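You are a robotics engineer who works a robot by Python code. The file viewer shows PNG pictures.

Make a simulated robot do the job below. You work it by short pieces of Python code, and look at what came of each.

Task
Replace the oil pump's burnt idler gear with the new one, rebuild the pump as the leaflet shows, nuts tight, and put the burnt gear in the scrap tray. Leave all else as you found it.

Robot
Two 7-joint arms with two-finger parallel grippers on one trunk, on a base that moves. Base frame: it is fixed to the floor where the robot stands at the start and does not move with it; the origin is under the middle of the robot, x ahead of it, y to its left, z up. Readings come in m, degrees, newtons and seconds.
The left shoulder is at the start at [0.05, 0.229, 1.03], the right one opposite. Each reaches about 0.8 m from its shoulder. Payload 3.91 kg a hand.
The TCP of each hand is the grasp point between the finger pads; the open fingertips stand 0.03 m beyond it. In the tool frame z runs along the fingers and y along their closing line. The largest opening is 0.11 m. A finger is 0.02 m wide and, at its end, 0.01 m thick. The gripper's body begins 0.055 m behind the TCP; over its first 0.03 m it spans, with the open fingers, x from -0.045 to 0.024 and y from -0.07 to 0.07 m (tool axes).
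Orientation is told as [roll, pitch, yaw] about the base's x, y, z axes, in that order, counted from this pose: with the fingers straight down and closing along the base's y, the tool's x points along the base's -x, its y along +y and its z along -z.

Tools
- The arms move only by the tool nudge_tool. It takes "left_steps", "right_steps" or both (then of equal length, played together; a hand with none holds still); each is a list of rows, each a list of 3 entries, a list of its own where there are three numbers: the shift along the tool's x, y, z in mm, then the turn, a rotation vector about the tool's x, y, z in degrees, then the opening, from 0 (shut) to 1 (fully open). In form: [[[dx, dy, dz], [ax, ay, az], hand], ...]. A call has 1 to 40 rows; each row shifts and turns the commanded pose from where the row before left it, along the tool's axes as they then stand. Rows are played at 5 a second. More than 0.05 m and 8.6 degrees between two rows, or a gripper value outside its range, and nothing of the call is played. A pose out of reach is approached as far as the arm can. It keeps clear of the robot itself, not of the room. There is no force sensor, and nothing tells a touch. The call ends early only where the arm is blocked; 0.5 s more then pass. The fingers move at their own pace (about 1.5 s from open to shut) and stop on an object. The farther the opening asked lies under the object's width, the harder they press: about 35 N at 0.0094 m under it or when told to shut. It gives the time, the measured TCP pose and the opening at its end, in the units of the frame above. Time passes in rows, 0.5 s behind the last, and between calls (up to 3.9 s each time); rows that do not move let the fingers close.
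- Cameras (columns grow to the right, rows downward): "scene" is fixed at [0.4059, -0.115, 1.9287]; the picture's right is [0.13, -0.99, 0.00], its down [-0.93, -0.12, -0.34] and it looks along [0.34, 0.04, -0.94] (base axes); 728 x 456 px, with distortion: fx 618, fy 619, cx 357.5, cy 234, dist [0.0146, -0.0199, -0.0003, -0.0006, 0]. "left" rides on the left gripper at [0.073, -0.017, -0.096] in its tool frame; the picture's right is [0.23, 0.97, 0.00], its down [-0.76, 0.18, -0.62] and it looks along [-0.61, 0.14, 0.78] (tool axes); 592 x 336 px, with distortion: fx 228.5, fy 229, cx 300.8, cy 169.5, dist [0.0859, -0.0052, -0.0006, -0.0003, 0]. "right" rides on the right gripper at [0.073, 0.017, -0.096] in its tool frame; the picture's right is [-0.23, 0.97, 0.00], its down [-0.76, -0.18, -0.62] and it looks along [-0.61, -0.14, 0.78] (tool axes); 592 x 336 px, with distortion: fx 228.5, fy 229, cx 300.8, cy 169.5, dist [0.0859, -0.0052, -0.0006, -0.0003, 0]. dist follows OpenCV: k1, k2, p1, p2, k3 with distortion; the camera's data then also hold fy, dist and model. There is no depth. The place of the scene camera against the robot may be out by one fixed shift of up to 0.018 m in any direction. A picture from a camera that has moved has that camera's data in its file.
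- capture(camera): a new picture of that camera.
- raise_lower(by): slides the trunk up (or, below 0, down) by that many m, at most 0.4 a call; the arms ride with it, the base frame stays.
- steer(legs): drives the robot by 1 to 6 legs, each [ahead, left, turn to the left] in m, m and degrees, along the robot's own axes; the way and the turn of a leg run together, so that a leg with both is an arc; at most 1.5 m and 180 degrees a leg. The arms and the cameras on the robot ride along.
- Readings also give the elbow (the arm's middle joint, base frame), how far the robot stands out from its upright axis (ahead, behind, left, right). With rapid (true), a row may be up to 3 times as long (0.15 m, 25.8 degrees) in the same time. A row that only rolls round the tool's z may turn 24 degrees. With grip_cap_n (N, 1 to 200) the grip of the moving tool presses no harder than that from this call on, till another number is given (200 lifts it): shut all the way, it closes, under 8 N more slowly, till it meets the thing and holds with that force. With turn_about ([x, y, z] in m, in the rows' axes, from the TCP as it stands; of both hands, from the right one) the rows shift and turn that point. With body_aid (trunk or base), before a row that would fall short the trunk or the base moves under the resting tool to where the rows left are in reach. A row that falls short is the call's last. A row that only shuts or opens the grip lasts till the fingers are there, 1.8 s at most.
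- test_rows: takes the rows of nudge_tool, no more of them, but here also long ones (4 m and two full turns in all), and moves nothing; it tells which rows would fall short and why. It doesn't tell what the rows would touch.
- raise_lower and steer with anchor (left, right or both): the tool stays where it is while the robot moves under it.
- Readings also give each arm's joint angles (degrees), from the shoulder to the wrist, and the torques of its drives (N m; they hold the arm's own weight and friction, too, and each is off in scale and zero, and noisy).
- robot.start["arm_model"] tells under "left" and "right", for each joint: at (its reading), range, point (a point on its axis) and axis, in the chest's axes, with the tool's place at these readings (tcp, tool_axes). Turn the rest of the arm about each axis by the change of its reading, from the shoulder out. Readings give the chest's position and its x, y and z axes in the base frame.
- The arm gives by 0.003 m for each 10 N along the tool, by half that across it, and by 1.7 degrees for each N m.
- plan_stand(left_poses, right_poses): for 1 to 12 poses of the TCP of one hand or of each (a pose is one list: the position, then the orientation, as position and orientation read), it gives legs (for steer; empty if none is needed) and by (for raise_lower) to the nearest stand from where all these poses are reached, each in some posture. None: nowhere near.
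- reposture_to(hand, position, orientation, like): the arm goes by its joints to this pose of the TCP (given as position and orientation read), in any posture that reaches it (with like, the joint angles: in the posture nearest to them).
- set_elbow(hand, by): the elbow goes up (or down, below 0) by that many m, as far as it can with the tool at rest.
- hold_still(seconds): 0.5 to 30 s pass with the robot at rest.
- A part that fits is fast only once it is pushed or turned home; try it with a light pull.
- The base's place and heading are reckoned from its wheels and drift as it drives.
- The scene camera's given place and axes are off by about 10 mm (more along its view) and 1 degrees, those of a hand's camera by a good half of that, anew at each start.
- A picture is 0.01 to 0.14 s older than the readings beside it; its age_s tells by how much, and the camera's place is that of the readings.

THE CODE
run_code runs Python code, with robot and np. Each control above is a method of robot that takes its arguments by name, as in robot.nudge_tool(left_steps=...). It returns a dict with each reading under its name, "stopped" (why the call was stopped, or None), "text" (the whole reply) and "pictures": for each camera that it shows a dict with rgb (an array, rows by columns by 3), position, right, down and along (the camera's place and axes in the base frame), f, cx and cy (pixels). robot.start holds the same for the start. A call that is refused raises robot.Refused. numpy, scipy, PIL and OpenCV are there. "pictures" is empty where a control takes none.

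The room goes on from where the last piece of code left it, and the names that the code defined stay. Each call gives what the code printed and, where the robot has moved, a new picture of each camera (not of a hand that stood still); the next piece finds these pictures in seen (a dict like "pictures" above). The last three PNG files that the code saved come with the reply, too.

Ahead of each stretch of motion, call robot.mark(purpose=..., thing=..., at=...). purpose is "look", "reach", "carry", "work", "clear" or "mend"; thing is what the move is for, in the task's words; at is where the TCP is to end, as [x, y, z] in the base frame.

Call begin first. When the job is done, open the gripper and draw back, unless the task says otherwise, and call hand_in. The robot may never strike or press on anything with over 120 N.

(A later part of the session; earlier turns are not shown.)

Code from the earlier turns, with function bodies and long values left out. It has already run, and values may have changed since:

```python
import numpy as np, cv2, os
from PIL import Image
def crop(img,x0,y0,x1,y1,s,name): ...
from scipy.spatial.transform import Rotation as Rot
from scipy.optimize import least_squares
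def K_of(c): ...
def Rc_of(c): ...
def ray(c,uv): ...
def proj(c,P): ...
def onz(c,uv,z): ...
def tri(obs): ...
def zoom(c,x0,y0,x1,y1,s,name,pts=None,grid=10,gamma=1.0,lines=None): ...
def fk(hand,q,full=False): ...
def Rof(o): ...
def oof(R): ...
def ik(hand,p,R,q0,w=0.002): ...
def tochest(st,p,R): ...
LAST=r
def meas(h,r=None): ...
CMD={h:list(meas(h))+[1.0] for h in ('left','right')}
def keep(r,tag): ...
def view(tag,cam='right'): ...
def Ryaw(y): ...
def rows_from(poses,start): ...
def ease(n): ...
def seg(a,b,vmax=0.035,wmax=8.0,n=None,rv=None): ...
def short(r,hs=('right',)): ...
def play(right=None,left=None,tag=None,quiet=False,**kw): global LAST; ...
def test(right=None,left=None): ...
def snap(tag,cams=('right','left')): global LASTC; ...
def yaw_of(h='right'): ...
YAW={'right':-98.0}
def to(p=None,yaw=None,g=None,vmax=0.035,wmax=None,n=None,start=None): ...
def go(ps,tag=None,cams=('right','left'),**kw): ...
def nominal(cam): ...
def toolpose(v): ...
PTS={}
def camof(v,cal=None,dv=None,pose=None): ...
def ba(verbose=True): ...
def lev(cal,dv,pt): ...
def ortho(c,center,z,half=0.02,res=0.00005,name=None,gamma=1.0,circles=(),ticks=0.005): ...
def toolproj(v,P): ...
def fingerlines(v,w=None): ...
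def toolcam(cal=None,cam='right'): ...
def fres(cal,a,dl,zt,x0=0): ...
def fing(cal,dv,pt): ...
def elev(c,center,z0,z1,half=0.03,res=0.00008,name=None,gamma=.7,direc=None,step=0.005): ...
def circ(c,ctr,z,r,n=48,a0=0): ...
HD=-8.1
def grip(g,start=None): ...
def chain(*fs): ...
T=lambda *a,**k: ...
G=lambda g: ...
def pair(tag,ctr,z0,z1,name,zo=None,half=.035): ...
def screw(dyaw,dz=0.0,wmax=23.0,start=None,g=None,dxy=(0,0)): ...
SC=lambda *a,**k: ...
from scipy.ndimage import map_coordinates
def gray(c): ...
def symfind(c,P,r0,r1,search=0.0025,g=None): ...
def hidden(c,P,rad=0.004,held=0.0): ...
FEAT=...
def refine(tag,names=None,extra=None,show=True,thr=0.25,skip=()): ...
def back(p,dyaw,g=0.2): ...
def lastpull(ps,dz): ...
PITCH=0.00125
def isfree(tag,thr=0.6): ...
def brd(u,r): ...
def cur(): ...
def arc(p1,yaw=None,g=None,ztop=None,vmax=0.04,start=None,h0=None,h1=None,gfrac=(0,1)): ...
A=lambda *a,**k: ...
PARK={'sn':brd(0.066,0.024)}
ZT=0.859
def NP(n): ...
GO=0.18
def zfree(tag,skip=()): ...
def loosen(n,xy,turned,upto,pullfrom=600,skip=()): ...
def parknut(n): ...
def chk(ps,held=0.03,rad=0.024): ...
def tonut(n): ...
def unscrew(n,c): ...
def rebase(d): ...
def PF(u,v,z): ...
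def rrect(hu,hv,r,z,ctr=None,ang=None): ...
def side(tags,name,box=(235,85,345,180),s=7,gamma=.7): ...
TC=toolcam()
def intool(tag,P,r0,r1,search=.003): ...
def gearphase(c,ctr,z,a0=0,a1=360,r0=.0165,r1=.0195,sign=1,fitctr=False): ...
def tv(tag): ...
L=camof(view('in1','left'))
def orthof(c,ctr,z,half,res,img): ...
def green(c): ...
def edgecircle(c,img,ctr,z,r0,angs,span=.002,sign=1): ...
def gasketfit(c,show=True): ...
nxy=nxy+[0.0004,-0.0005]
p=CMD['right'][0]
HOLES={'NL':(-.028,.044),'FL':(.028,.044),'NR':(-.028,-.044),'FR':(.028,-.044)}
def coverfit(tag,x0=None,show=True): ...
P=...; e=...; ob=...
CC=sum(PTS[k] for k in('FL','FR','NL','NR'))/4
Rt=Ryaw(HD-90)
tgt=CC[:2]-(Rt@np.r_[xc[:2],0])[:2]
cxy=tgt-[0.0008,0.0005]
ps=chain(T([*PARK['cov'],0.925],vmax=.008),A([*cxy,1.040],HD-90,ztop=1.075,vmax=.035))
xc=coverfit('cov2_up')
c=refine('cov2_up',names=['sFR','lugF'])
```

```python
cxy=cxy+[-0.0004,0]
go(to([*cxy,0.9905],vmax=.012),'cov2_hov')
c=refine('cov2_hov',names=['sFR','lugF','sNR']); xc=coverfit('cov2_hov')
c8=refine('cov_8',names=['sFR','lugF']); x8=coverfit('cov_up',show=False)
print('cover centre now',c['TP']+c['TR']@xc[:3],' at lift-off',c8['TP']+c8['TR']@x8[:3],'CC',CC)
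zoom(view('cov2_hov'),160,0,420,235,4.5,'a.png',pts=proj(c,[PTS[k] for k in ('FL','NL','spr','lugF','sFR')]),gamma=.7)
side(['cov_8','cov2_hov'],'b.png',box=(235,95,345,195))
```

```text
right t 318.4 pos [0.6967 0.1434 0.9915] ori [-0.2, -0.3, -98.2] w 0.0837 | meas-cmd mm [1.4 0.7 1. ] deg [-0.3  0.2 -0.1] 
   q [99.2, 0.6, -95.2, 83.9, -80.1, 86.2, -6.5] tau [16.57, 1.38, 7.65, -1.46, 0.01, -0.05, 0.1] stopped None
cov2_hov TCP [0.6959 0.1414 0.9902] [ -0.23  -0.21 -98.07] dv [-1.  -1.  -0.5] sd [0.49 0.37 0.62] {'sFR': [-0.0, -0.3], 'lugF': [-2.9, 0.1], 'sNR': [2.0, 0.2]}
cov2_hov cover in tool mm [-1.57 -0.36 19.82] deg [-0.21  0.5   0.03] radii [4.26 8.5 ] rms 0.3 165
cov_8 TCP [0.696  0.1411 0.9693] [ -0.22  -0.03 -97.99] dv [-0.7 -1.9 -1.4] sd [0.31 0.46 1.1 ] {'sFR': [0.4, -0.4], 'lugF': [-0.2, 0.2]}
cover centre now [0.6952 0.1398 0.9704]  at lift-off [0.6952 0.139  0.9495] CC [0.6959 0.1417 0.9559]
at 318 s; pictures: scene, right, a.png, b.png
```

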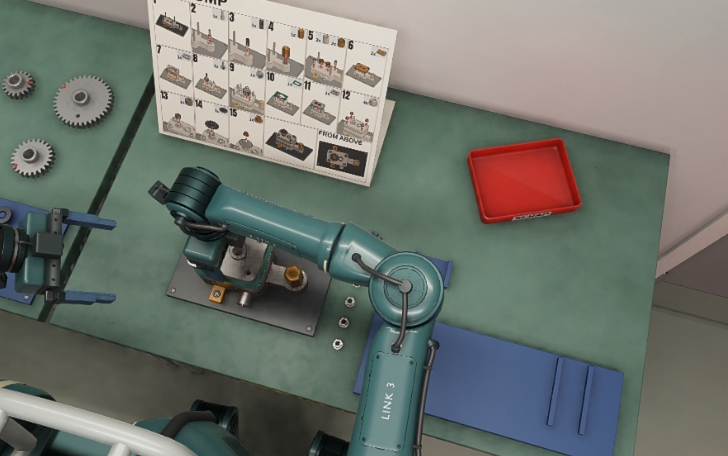

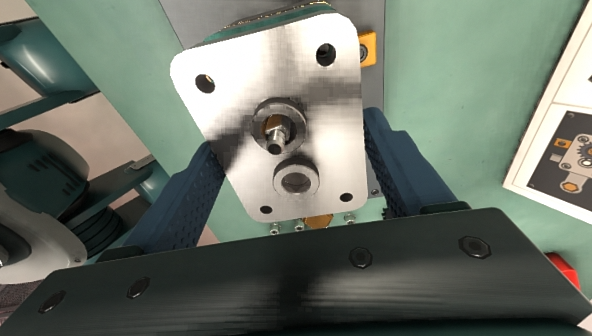

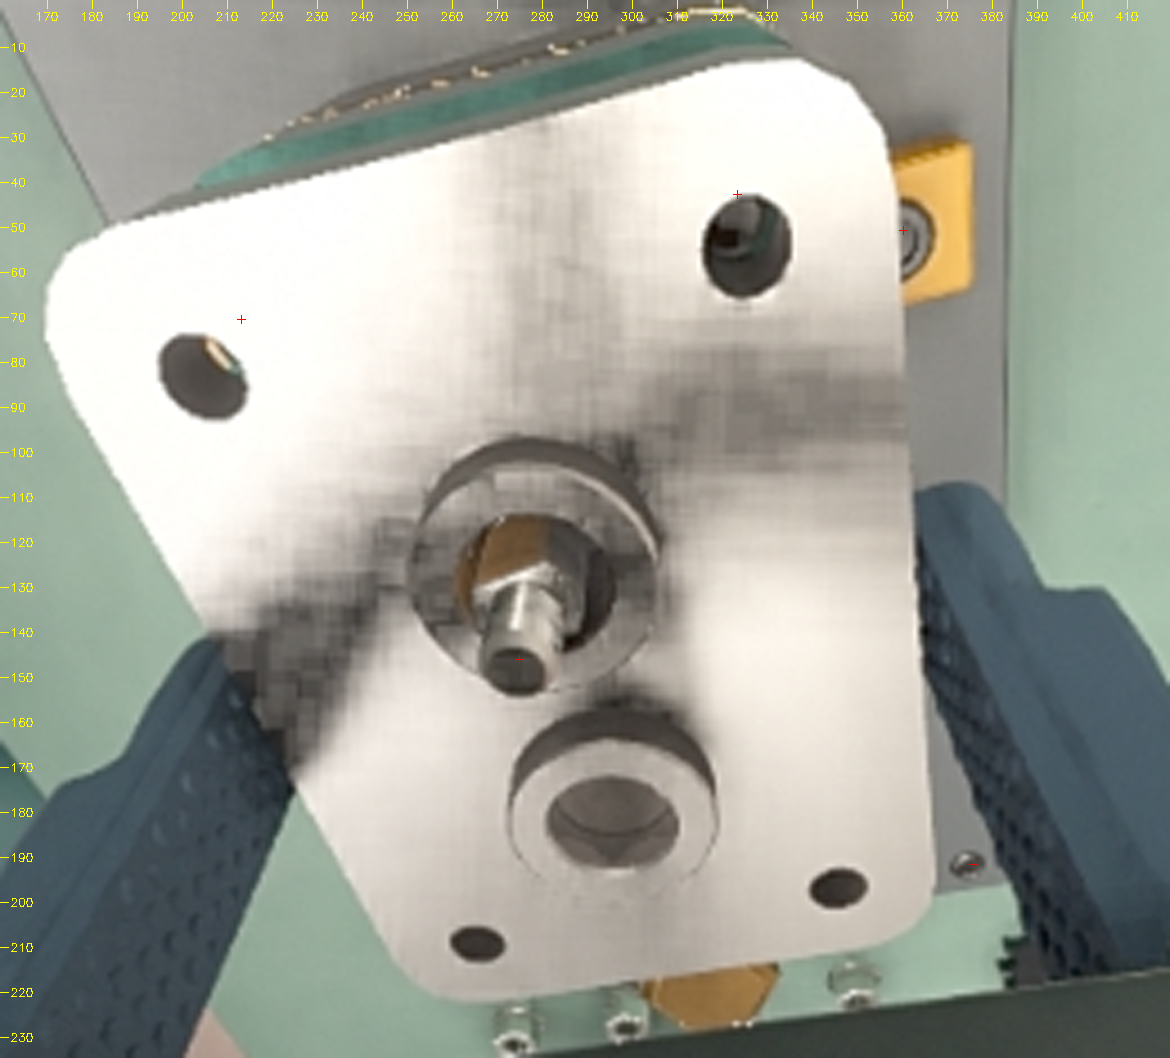

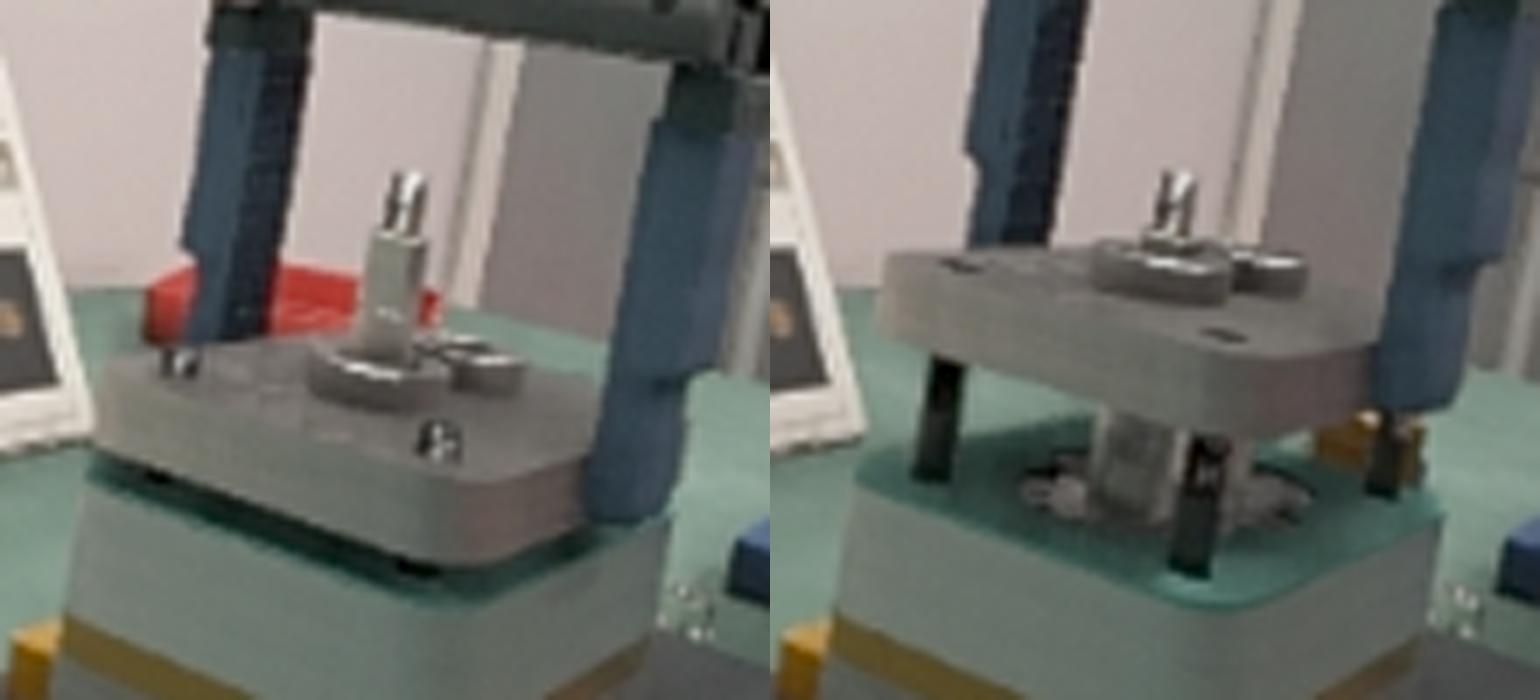

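```python
FEAT['spr']=(.001,.0038)
c=refine('cov2_hov',names=['sFR','spr'],extra={'lugF':(359.2,52.8)})
c8=refine('cov_8',names=['sFR','spr','lugF'],extra={'NL':(203.2,88.3)})
co=refine('cov_over',names=['sFR','sNR','spr','lugF','NL','FL'])
print('cover centre now',c['TP']+c['TR']@xc[:3],' at lift-off',c8['TP']+c8['TR']@x8[:3],'CC',CC)
ims=[]
for t,cc in (('cov2_hov',c),('cov_8',c8)):
    zoom(view(t),180,30,390,200,3.6,'tmp.png',pts=proj(cc,[PTS[k] for k in ('FL','NL','spr','lugF','sFR')]),gamma=.6,grid=20); ims.append(np.array(Image.open('tmp.png')))
os.remove('tmp.png')
Image.fromarray(np.hstack(ims)).save('a.png')
```

```text
cov2_hov TCP [0.6968 0.1427 0.9903] [ -0.22  -0.25 -98.19] dv [-0.1  0.3 -0.4] sd [0.17 0.26 0.47] {'sFR': [-0.4, 0.4], 'spr': [0.0, -0.1], 'lugF': [0.1, 0.0]}
cov_8 TCP [0.6965 0.1437 0.9713] [ -0.31   0.03 -97.99] dv [-0.1  0.7  0.7] sd [0.25 0.17 0.32] {'sFR': [0.1, -0.0], 'spr': [0.9, 0.0], 'lugF': [-0.4, -1.3], 'NL': [-0.3, 0.1]}
cov_over TCP [0.6971 0.1411 0.9998] [ -0.01  -0.08 -98.62] dv [ 1.1  0.4 -0.5] sd [0.14 0.16 0.43] {'sFR': [0.0, -0.0], 'sNR': [-0.6, -0.3], 'spr': [0.1, -0.4], 'lugF': [0.4, -0.1], 'NL': [-0.4, 0.2], 'FL': [0.2, 0.4]}
cover centre now [0.6961 0.1411 0.9705]  at lift-off [0.6957 0.1416 0.9515] CC [0.6959 0.1417 0.9559]
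at 318 s; pictures: a.png
```

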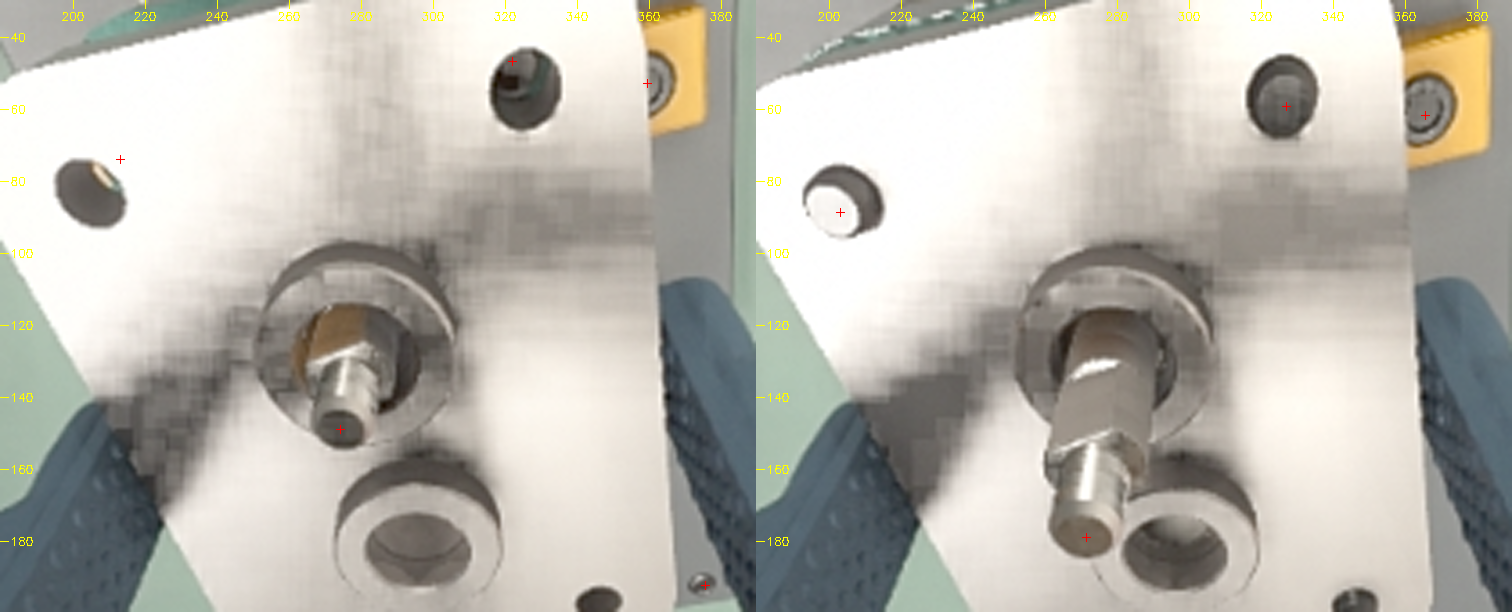

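```python
cxy=cxy+[-0.0002,0.0005]
go(chain(T([*cxy,0.9900],n=1),T([*cxy,0.9815],vmax=.003)),'cov2_a')
c=refine('cov2_a',names=['sFR','spr']); coverfit('cov2_a')
if c['TP'][2]-CMD['right'][0][2]<0.0016:
    go(to([*cxy,0.9625],vmax=.004),'cov2_b')
    c=refine('cov2_b',names=['sFR','spr','lugF']); coverfit('cov2_b')
    side(['cov_grip','cov2_b'],'a.png')
else: side(['cov2_hov','cov2_a'],'a.png')
```

```text
right t 319.6 pos [0.6975 0.143  0.9833] ori [-0.2, -0.3, -98.2] w 0.0837 | meas-cmd mm [ 2.4 -0.2  1.8] deg [-0.3  0.2 -0.1] 
   q [98.4, 0.5, -95.8, 83.9, -80.8, 85.5, -6.4] tau [16.43, 1.59, 7.35, -1.83, 0.0, -0.15, 0.06] stopped None
cov2_a TCP [0.697  0.1431 0.9828] [ -0.15  -0.21 -98.06] dv [0.1 0.9 0.2] sd [0.37 0.56 0.86] {'sFR': [1.2, -0.8], 'spr': [-0.1, 0.1]}
cov2_a cover in tool mm [-1.57 -0.36 19.88] deg [-0.18  0.44  0.04] radii [4.26 8.44] rms 0.28 168
right t 321.2 pos [0.6973 0.1426 0.9648] ori [-0.2, -0.3, -98.2] w 0.0837 | meas-cmd mm [ 2.2 -0.6  2.3] deg [-0.3  0.2 -0.1] 
   q [96.7, 0.4, -97.2, 84.2, -82.4, 83.9, -6.1] tau [16.31, 0.12, 7.23, -1.87, 0.02, -0.15, 0.12] stopped None
cov2_b TCP [0.6963 0.142  0.9636] [ -0.13  -0.22 -98.17] dv [-1.3 -0.6 -0.5] sd [0.2  0.41 0.46] {'sFR': [0.1, -1.1], 'spr': [-0.2, -0.1], 'lugF': [0.2, 1.0]}
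cov2_b cover in tool mm [-1.64 -0.36 19.43] deg [-0.7   0.11 -0.  ] radii [4.39 8.66] rms 0.29 116
at 321 s; pictures: scene, right, a.png
```

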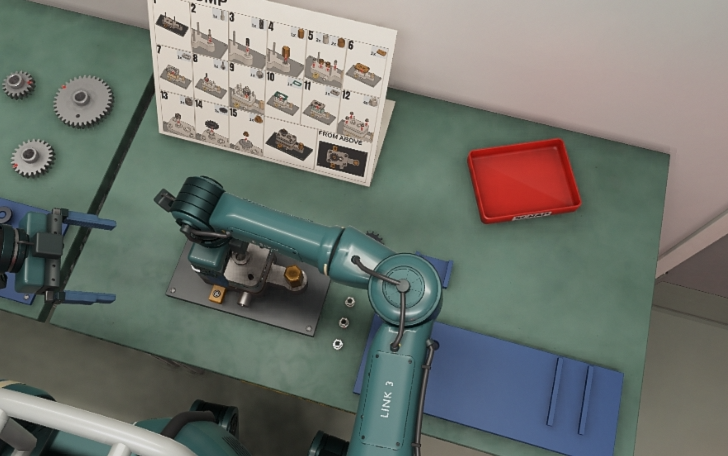

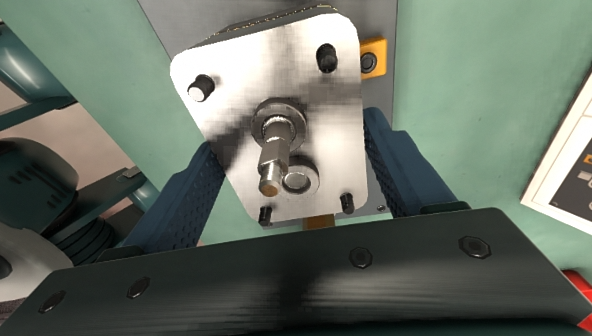

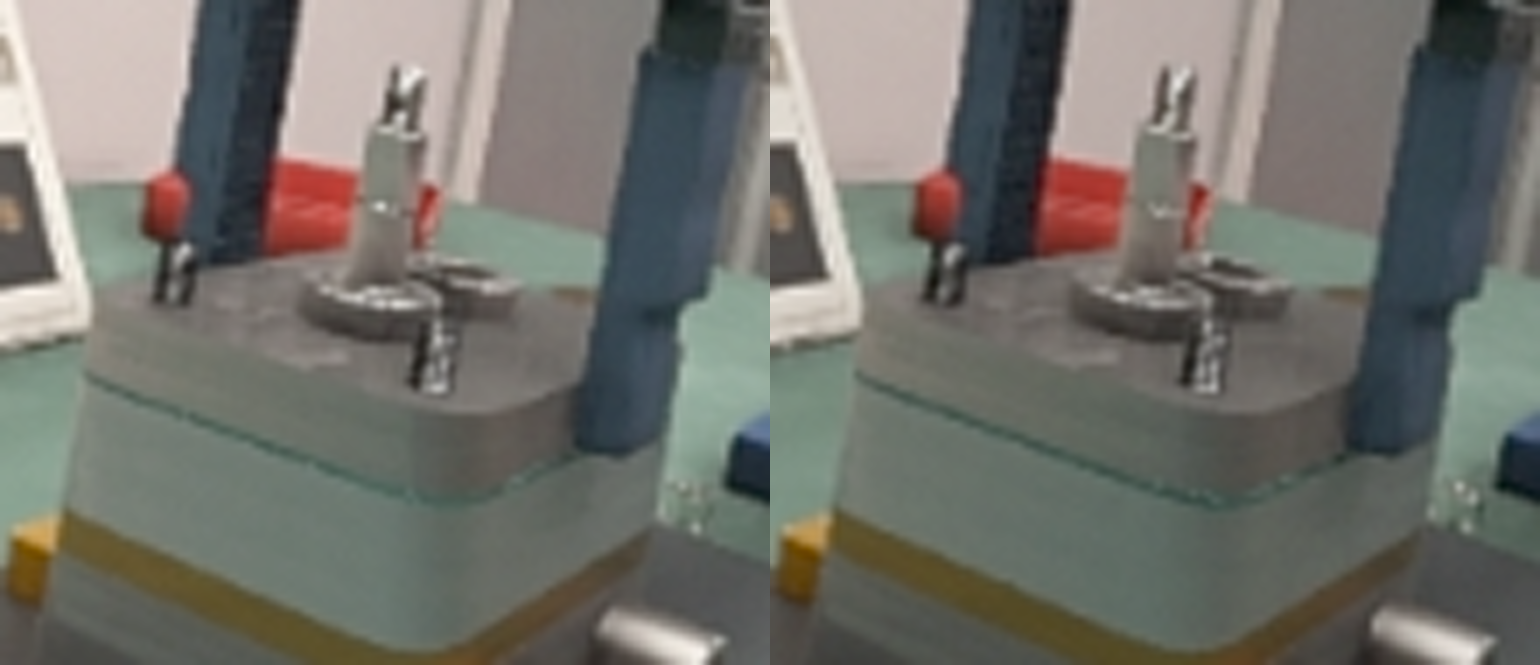

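```python
robot.mark(purpose="clear",thing="pump cover",at=[*cxy,1.0])
go(chain(T([*cxy,0.9615],n=1),G(0.88)),'cov2_rel',cams=('left',))
robot.mark(purpose="reach",thing="cover nut",at=[*PARK['FL'],0.893])
ps=chain(T([*cxy,0.992],vmax=.02),A([*PARK['FL'],0.912],HD-90,g=0.2,ztop=1.06,gfrac=(0.15,0.65)),T([*PARK['FL'],0.8913],vmax=.009))
print(np.array([np.r_[x[0],x[2]] for x in ps]))
go(ps,'FL2_at',cams=('right','left','scene'))
def strip(tags,name,box=(255,105,325,175),s=7,gamma=.7,marks=None):
    ims=[]
    for t in tags:
        zoom(view(t),*box,s,'/tmp/_t.png',gamma=gamma,pts=marks); ims.append(np.array(Image.open('/tmp/_t.png')))
    Image.fromarray(np.hstack(ims)).save(name)
strip(['FL_down','FL2_at','FL_1500'],'a.png',marks=proj(TC,[[0,0,.0233]]))
side(['cov_over','FL2_at'],'b.png')
```

```text
right t 321.8 pos [0.6987 0.1429 0.9637] ori [-0.2, -0.4, -98.2] w 0.0965 | meas-cmd mm [ 3.6 -0.3  2.2] deg [-0.4  0.3 -0.1] 
   q [96.7, 0.3, -97.3, 84.1, -82.5, 83.8, -6.1] tau [14.65, 1.29, 6.37, -0.82, 0.02, -0.07, 0.1] stopped None
[[ 0.6951  0.1432  0.9768  0.88  ]
 [ 0.6951  0.1432  0.992   0.88  ]
 [ 0.6951  0.1427  1.0045  0.88  ]
 [ 0.6954  0.1344  1.0294  0.88  ]
 [ 0.6965  0.1026  1.0485  0.7793]
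 [ 0.6977  0.0651  1.0537  0.6292]
 [ 0.699   0.0273  1.0521  0.4791]
 [ 0.7002 -0.0095  1.0431  0.3289]
 [ 0.7012 -0.0405  1.0219  0.2   ]
 [ 0.7018 -0.0575  0.9884  0.2   ]
 [ 0.702  -0.0636  0.951   0.2   ]
 [ 0.702  -0.0647  0.9245  0.2   ]
 [ 0.702  -0.0648  0.912   0.2   ]
 [ 0.702  -0.0648  0.9085  0.2   ]
 [ 0.702  -0.0648  0.9017  0.2   ]
 [ 0.702  -0.0648  0.8947  0.2   ]
 [ 0.702  -0.0648  0.8913  0.2   ]]
right t 325.6 pos [ 0.704  -0.0655  0.8934] ori [-0.3, 0.1, -98.2] w 0.0221 | meas-cmd mm [ 2.  -0.7  2.1] deg [ 0.1  0.3 -0.1] 
   q [89.4, 34.4, -101.9, 101.6, -92.7, 78.2, -21.5] tau [14.47, -0.32, 6.23, -0.17, 0.03, -0.06, 0.06] stopped None
at 326 s; pictures: scene, right, _t.png, a.png, b.png
```

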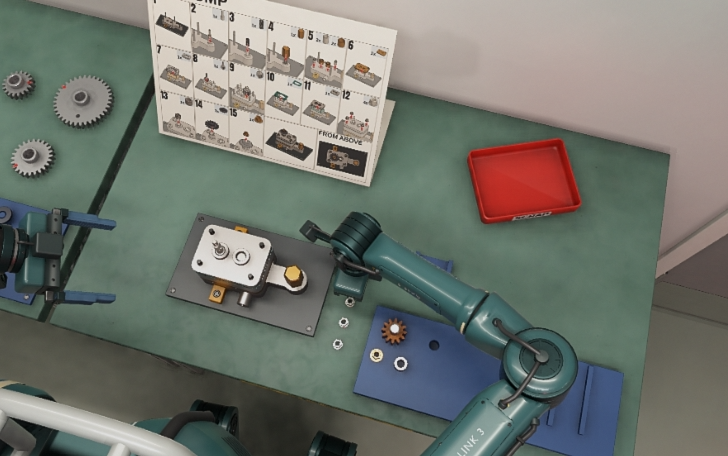

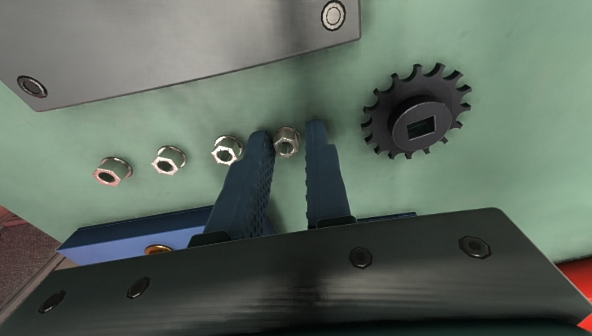

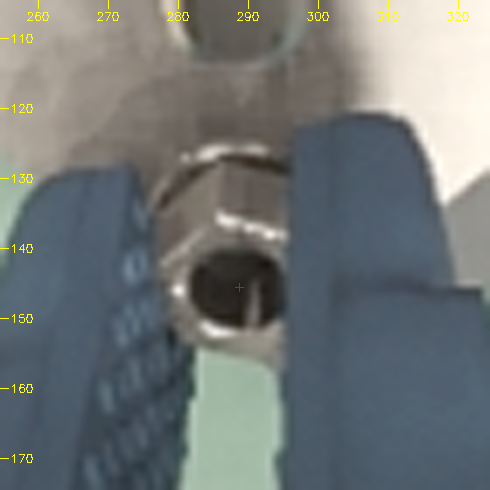

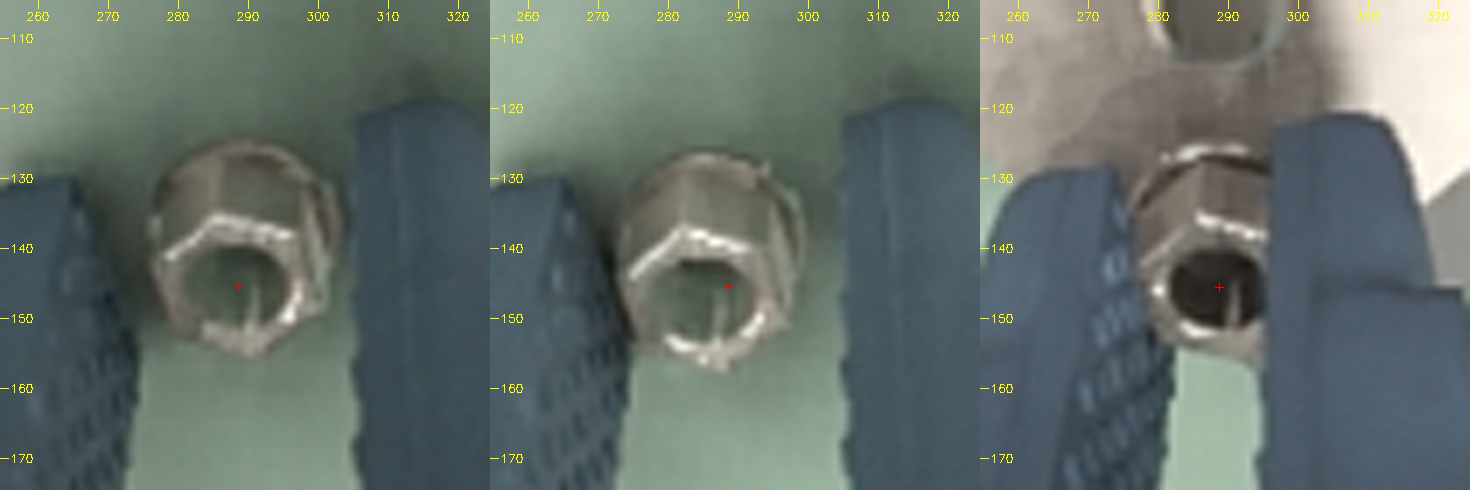

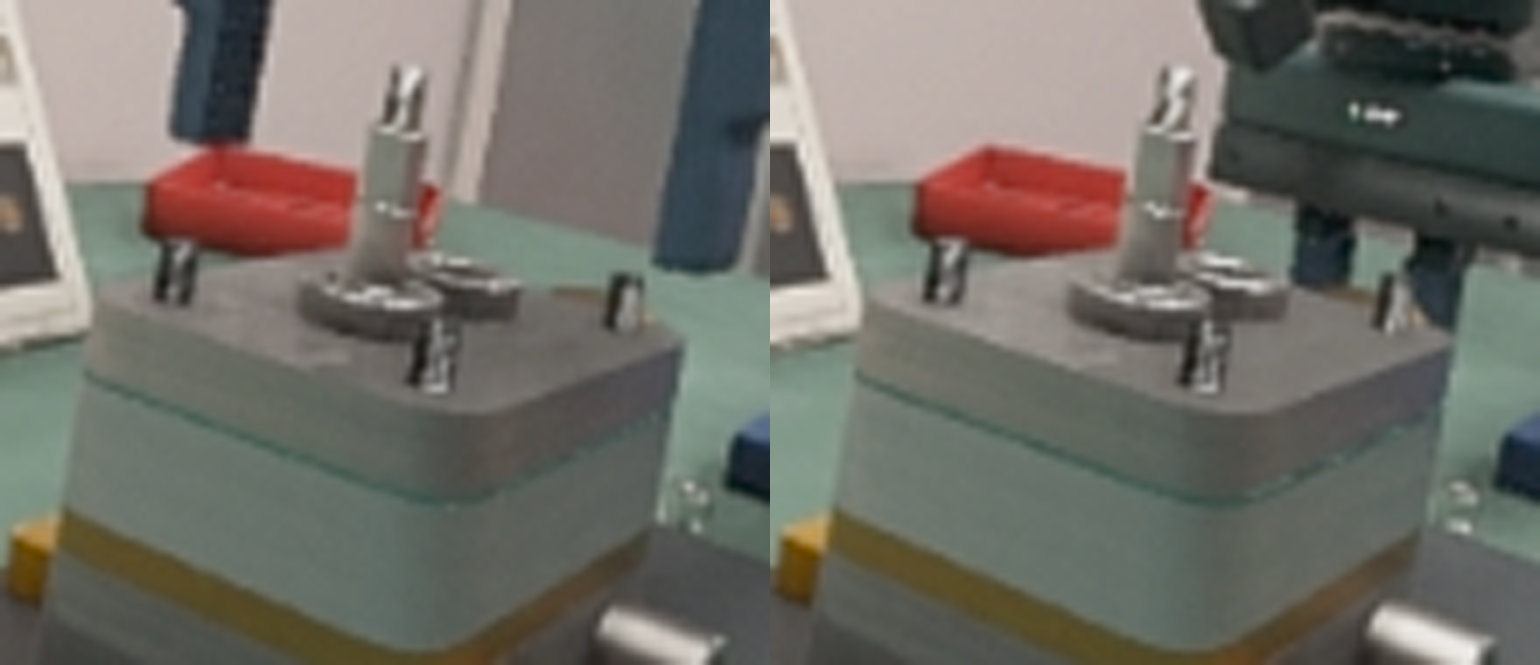

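```python
def strip(tags,name,box=(255,105,325,175),s=7,gamma=.7,marks=None):
    ims=[]
    for t in tags:
        zoom(view(t),*box,s,name,gamma=gamma,pts=marks); ims.append(np.array(Image.open(name)))
    Image.fromarray(np.hstack(ims)).save(name)
def nutoff(tag,uv,ztop):
    c=camof(view(tag)); zt=c['TP'][2]-ztop
    Q=onz(TC,uv,zt); print(tag,'nut top in tool mm',(Q*1000).round(2)); return Q
Q=nutoff('FL2_at',(285.0,147.5),ZT+0.0108)
def picknut(n,Q,tag):
    p=CMD['right'][0]+CMD['right'][1]@np.r_[Q[:2],0]
    go(chain(T(p,n=1),G(0)),tag,cams=('right',))
picknut('FL',Q,'FL2_g')
def carrynut(n,tag,z=0.9935,off=(-0.0012,0.0)):
    xy=PTS[n][:2]+off
    robot.mark(purpose="carry",thing="cover nut",at=[*PTS[n][:2],0.985])
    ps=chain(T(CMD['right'][0]+[0,0,.014],vmax=.014),A([*xy,z+0.012],HD+60,ztop=1.09),T([*xy,z],vmax=.008))
    chk(ps,held=.035); go(ps,tag)
carrynut('FL','FL2_hov')
v=view('FL2_hov')
zoom(v,100,0,460,190,4,'a.png',pts=proj(camof(v),list(PTS.values())),gamma=.7)
strip(['FL2_g','FL2_hov','FL_1500'],'b.png',marks=proj(TC,[[0,0,.0233]]))
L['rgb']=view('FL2_hov','left')['rgb']; elev(L,PTS['FL'],0.94,0.98,0.025,res=.00006,name='c.png');
```

```text
FL2_at nut top in tool mm [-0.56 -2.32 22.94]
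right t 326.6 pos [ 0.7015 -0.0652  0.8945] ori [-0.3, 0.1, -98.2] w 0.012 | meas-cmd mm [ 1.8 -0.2  3.2] deg [ 0.1  0.3 -0.1] 
   q [89.5, 34.7, -101.8, 102.1, -92.7, 78.3, -21.2] tau [14.93, 0.27, 6.39, 0.15, 0.06, -0.02, 0.08] stopped None
rows 24 clear mm ['shaft 4', 'cap 52']
right t 331.8 pos [0.7298 0.1805 0.9946] ori [0.1, 0.1, 52.0] w 0.012 | meas-cmd mm [ 1.3 -0.7  1.1] deg [-0.   0.1  0.1] 
   q [93.8, -8.4, -89.6, 68.1, -86.5, 91.2, -162.5] tau [15.45, 1.2, 5.86, -0.19, 0.09, -0.01, 0.11] stopped None
Traceback (most recent call last):
  File "code76", line 22, in <module>
    zoom(v,100,0,460,190,4,'a.png',pts=proj(camof(v),list(PTS.values())),gamma=.7)
    ~~~~^^^^^^^^^^^^^^^^^^^^^^^^^^^^^^^^^^^^^^^^^^^^^^^^^^^^^^^^^^^^^^^^^^^^^^^^^^
  File "code2", line 48, in zoom
    cv2.drawMarker(a,T(p),(255,0,0),cv2.MARKER_CROSS,9,1)
    ~~~~~~~~~~~~~~^^^^^^^^^^^^^^^^^^^^^^^^^^^^^^^^^^^^^^^
cv2.error: OpenCV(4.12.0) :-1: error: (-5:Bad argument) in function 'drawMarker'
> Overload resolution failed:
>  - Can't parse 'position'. Sequence item with index 0 has a wrong type
>  - Can't parse 'position'. Sequence item with index 0 has a wrong type
at 332 s; pictures: scene, right
```

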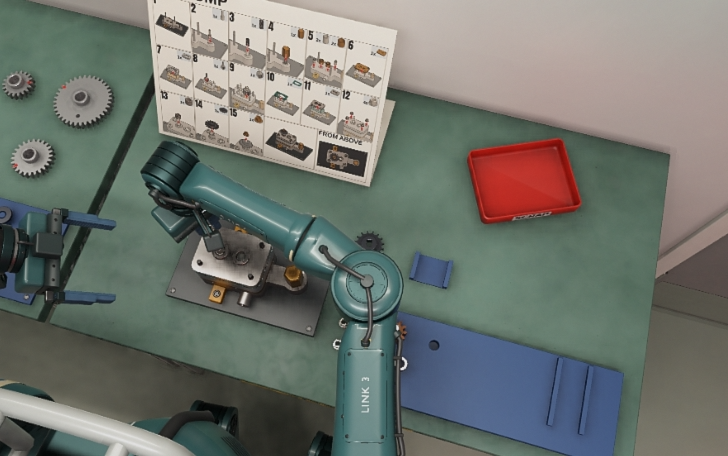

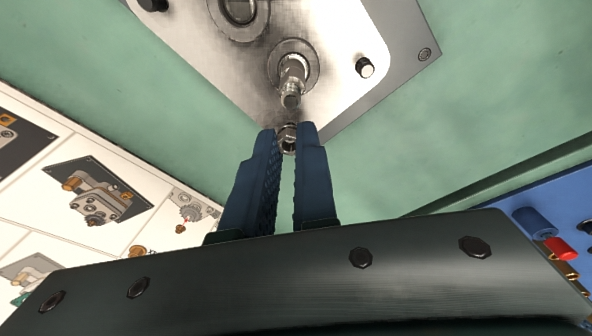

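```python
def pumpmarks(c):
    uv=proj(c,[PTS[k] for k in ('FL','FR','NL','NR','spr','idl','sFL','sFR','sNL','sNR','lugF','lug','cap','cFL','cFR','cNL','cNR')])
    return uv[(np.abs(uv)<2000).all(1)]
FEAT.update({k:(.001,.0036) for k in ('FL','FR','NL','NR')})
c=refine('FL2_hov',names=['NL','sNL','spr'])
v=view('FL2_hov')
zoom(v,120,0,460,170,4,'a.png',pts=pumpmarks(c),gamma=.7)
strip(['FL2_g','FL2_hov','FL_1500'],'b.png',marks=proj(TC,[[0,0,.0233]]))
L['rgb']=view('FL2_hov','left')['rgb']; a=elev(L,PTS['FL'],0.94,0.98,0.025,res=.00007)
L['rgb']=view('FL_1500','left')['rgb']; b=elev(L,PTS['FL'],0.94,0.98,0.025,res=.00007)
Image.fromarray(np.hstack([a,b])).save('c.png')
```

```text
FL2_hov TCP [0.7287 0.1803 0.9936] [ 0.08  0.   51.97] dv [-1.2 -0.9 -0.5] sd [0.16 0.2  0.53] {'NL': [0.0, -0.8], 'sNL': [-0.1, 0.2], 'spr': [0.0, 0.1]}
at 332 s; pictures: a.png, b.png, c.png
```

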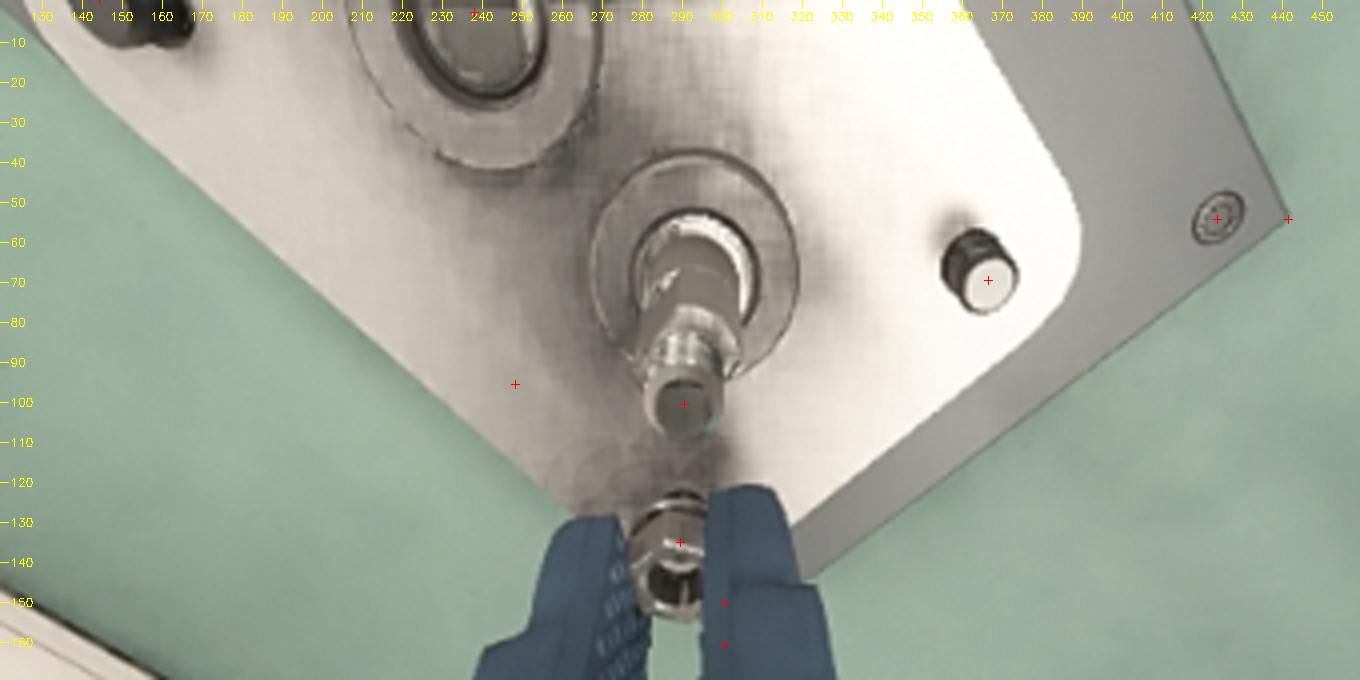

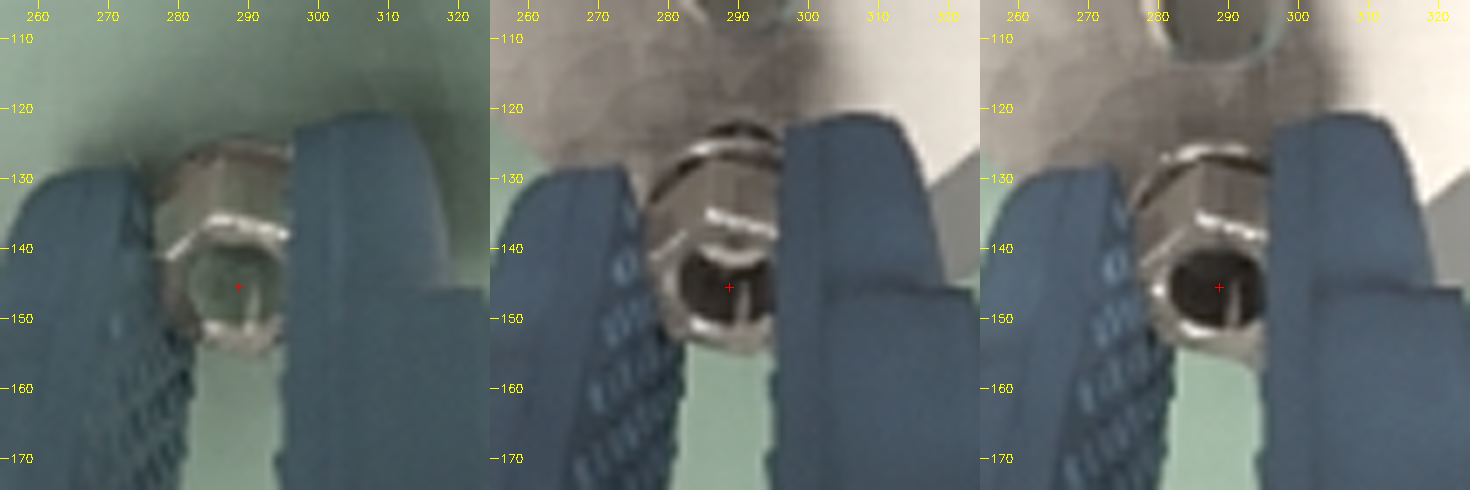

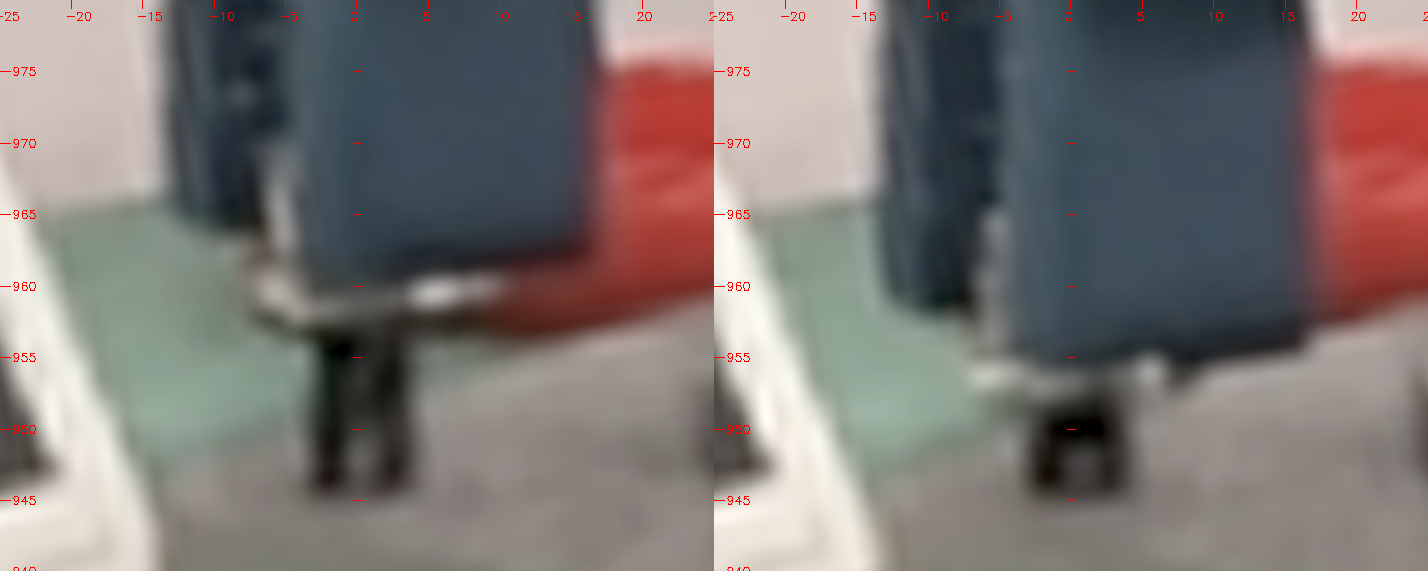

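```python
xy=CMD['right'][0][:2]+[0.0006,0.0008]
go(chain(T([*xy,0.9915],n=1),T([*xy,0.9865],n=2)),'FL2_a')
c=refine('FL2_a',names=['NL','sNL','spr'])
if c['TP'][2]<0.9885:
    go(to([*xy,0.9828],n=2),'FL2_b')
    c=refine('FL2_b',names=['NL','sNL','spr'])
    t='FL2_b'
else: t='FL2_a'
L['rgb']=view(t,'left')['rgb']; a=elev(L,PTS['FL'],0.94,0.98,0.025,res=.00007)
b=cv2.resize(view(t)['rgb'][105:175,255:325],(a.shape[0],)*2,interpolation=cv2.INTER_CUBIC)
Image.fromarray(np.hstack([a,b])).save('c.png')
```

```text
right t 332.7 pos [0.7299 0.1816 0.9876] ori [0.1, 0.1, 52.0] w 0.012 | meas-cmd mm [ 0.8 -0.4  1.1] deg [-0.   0.1  0.1] 
   q [93.1, -8.6, -90.1, 68.0, -86.9, 90.6, -162.4] tau [15.08, 0.62, 5.74, -0.14, 0.2, 0.01, 0.07] stopped None
FL2_a TCP [0.7288 0.1812 0.9867] [ 0.05 -0.   51.97] dv [-1.8 -0.9 -1.1] sd [0.16 0.2  0.52] {'NL': [-0.1, -0.6], 'sNL': [0.0, 0.4], 'spr': [0.1, 0.0]}
right t 333.3 pos [0.7321 0.1816 0.9862] ori [0.0, 0.0, 52.0] w 0.012 | meas-cmd mm [ 3.  -0.4  3.4] deg [0.  0.  0.1] 
   q [93.0, -8.6, -90.3, 67.9, -87.1, 90.4, -162.5] tau [12.98, -0.46, 4.52, -0.66, 0.15, -0.08, 0.06] stopped None
FL2_b TCP [0.7291 0.181  0.9851] [-0.04 -0.06 51.92] dv [-2.4 -0.2 -0.9] sd [0.15 0.2  0.5 ] {'NL': [-0.1, -0.8], 'sNL': [-0.0, 0.2], 'spr': [0.1, 0.1]}
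at 333 s; pictures: scene, right, c.png
```

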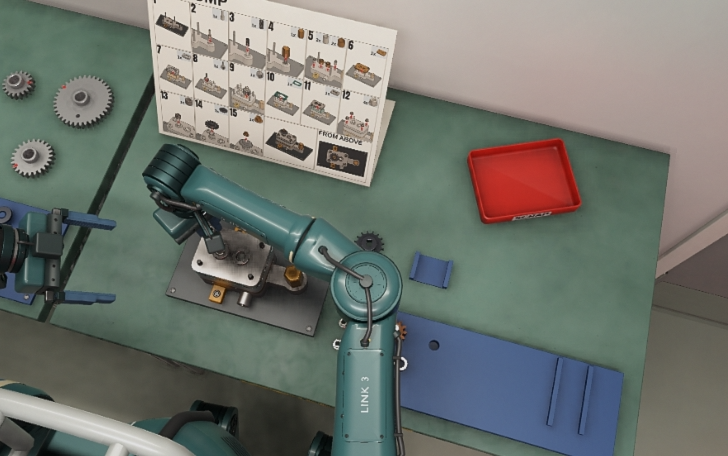

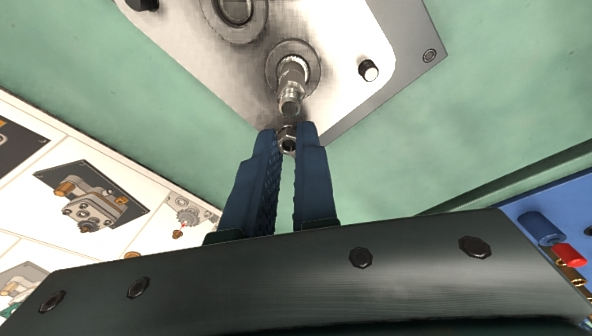

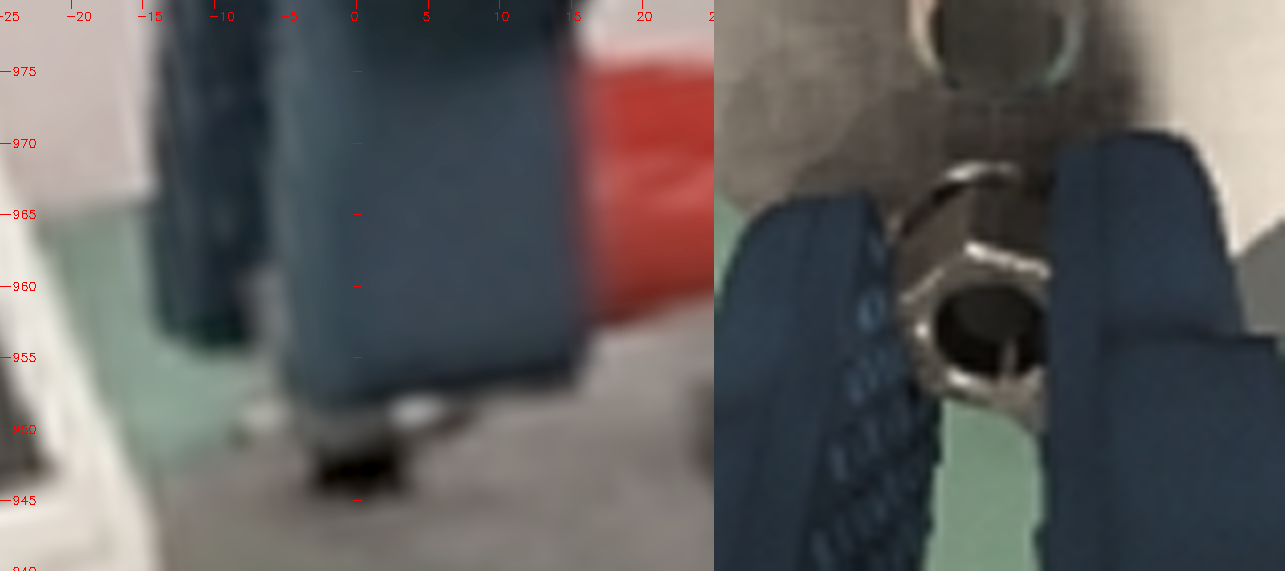

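```python
robot.mark(purpose="work",thing="cover nut",at=[*xy,0.979])
def nutside(tags,n,name,z0=.94,z1=.97,half=.02,res=.00007):
    ims=[]
    for t in tags:
        L['rgb']=view(t,'left')['rgb']; ims.append(elev(L,PTS[n],z0,z1,half,res=res))
    Image.fromarray(np.hstack(ims)).save(name)
def stat(tag):
    r=LAST; p,R=meas('right'); e=np.degrees(Rot.from_matrix(R@CMD['right'][1].T).as_rotvec())
    print(tag,'z %.4f'%p[2],'z-cmd %.1f'%((p[2]-CMD['right'][0][2])*1000),'yaw lag %.1f'%e[2],'w',r['right_gripper_width'],'tau',r['right_joint torques'],r['stopped'] or '')
go(screw(-300,-0.0008),'FL3_300',quiet=True); stat('FL3_300')
def tstroke(n,xy,zg,dyaw=-300,tag=None,y0=None):
    y0=HD+60 if y0 is None else y0
    ps=chain(G(GO),back([*xy,zg],y0-YAW['right'],GO),G(0))
    ps+=screw(dyaw,dyaw/360*PITCH,start=ps[-1])
    go(ps,tag,quiet=True); stat(tag)
ZG=0.9838   # grip height with the nut at the thread's start
tstroke('FL',xy,ZG-0.00104,tag='FL3_600')
nutside(['FL3_300','FL3_600','FL_g'],'FL','a.png')
strip(['FL3_300','FL3_600','FL_g'],'b.png')
```

```text
FL3_300 z 0.9847 z-cmd 2.7 yaw lag -0.2 w 0.012 tau [13.91, -0.3, 4.64, -0.9, 0.22, -0.19, 0.1] 
FL3_600 z 0.9826 z-cmd 0.9 yaw lag -0.2 w 0.012 tau [16.12, 0.74, 5.82, -2.29, 0.15, -0.03, 0.1]
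at 344 s; pictures: scene, right, a.png, b.png
```

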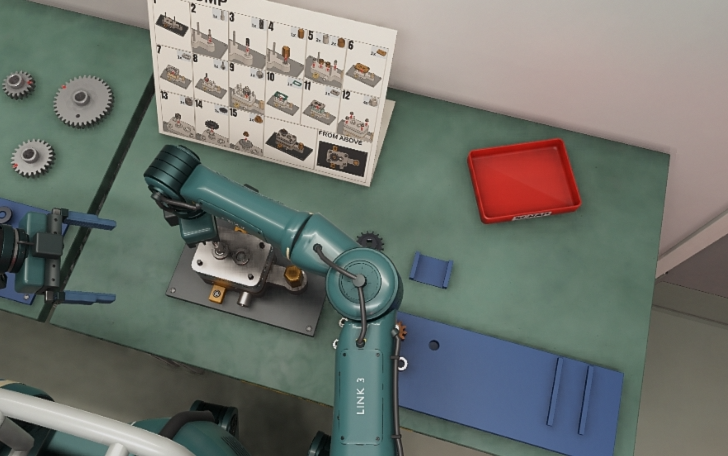

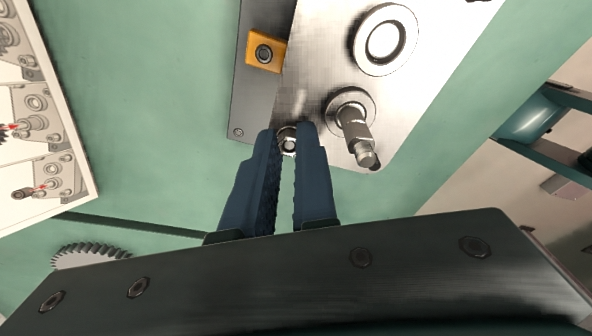

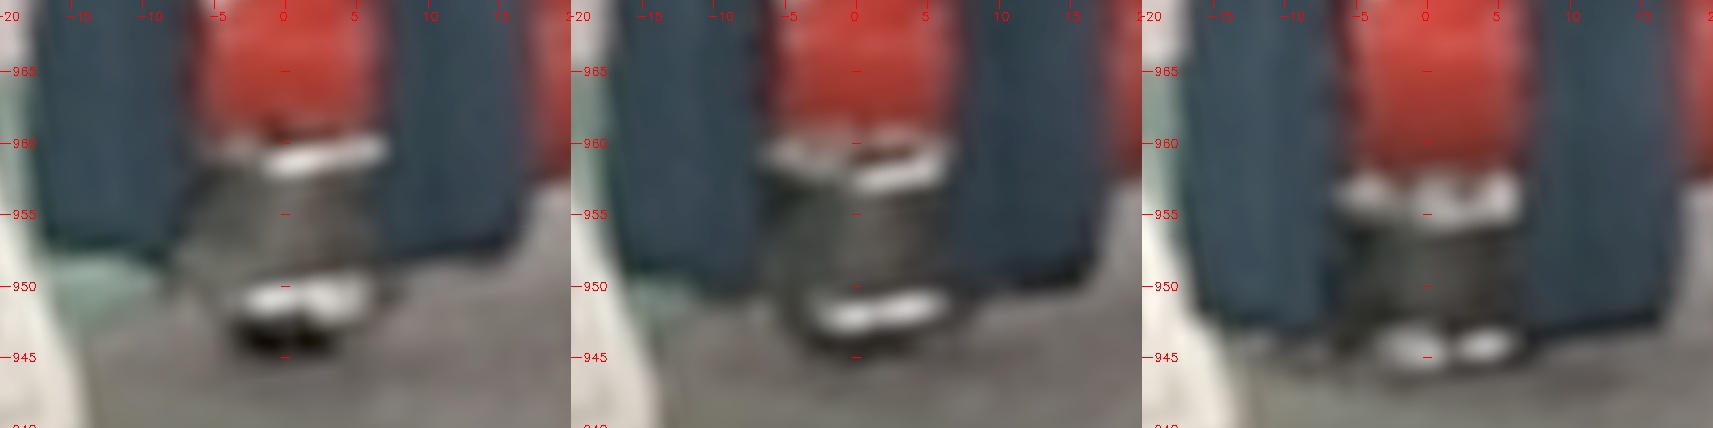

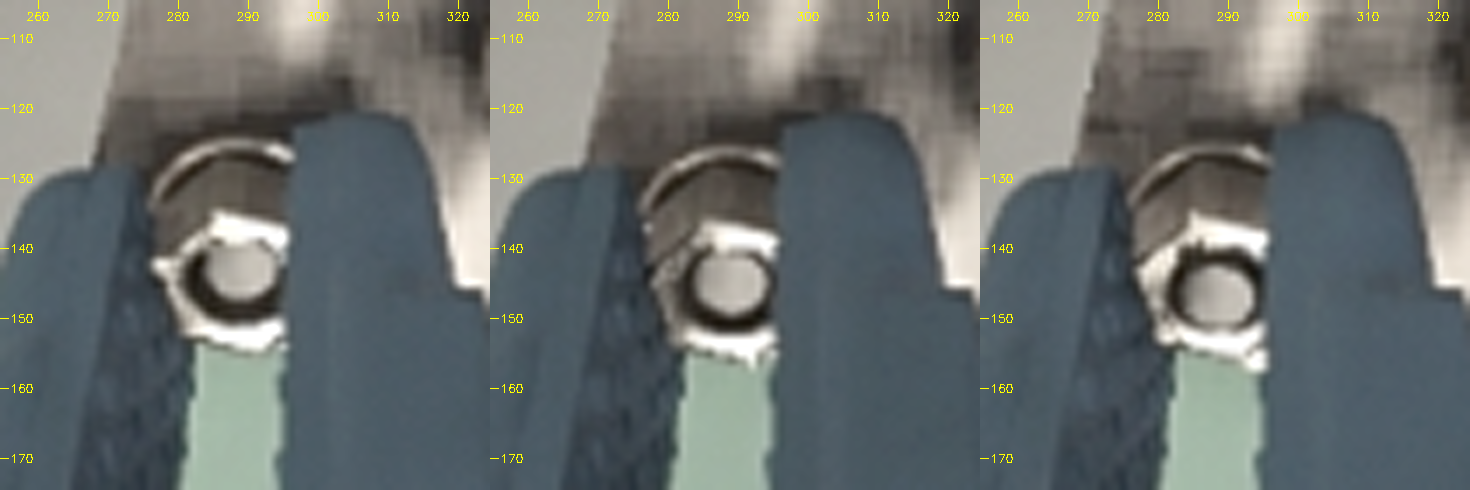

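```python
tstroke('FL',xy,ZG-2*0.00104,tag='FL3_900')
tstroke('FL',xy,ZG-3*0.00104,dyaw=-240,tag='FL3_1140')
strip(['FL3_900','FL3_1140','FL_g'],'b.png')
nutside(['FL3_900','FL3_1140','FL_g'],'FL','a.png')
```

```text
FL3_900 z 0.9821 z-cmd 1.4 yaw lag 0.0 w 0.012 tau [15.88, 0.96, 5.88, -1.75, 0.05, 0.0, 0.1] 
FL3_1140 z 0.9817 z-cmd 1.9 yaw lag -0.0 w 0.012 tau [15.15, -0.63, 5.24, -1.14, 0.17, -0.25, 0.11]
at 359 s; pictures: scene, right, b.png, a.png
```

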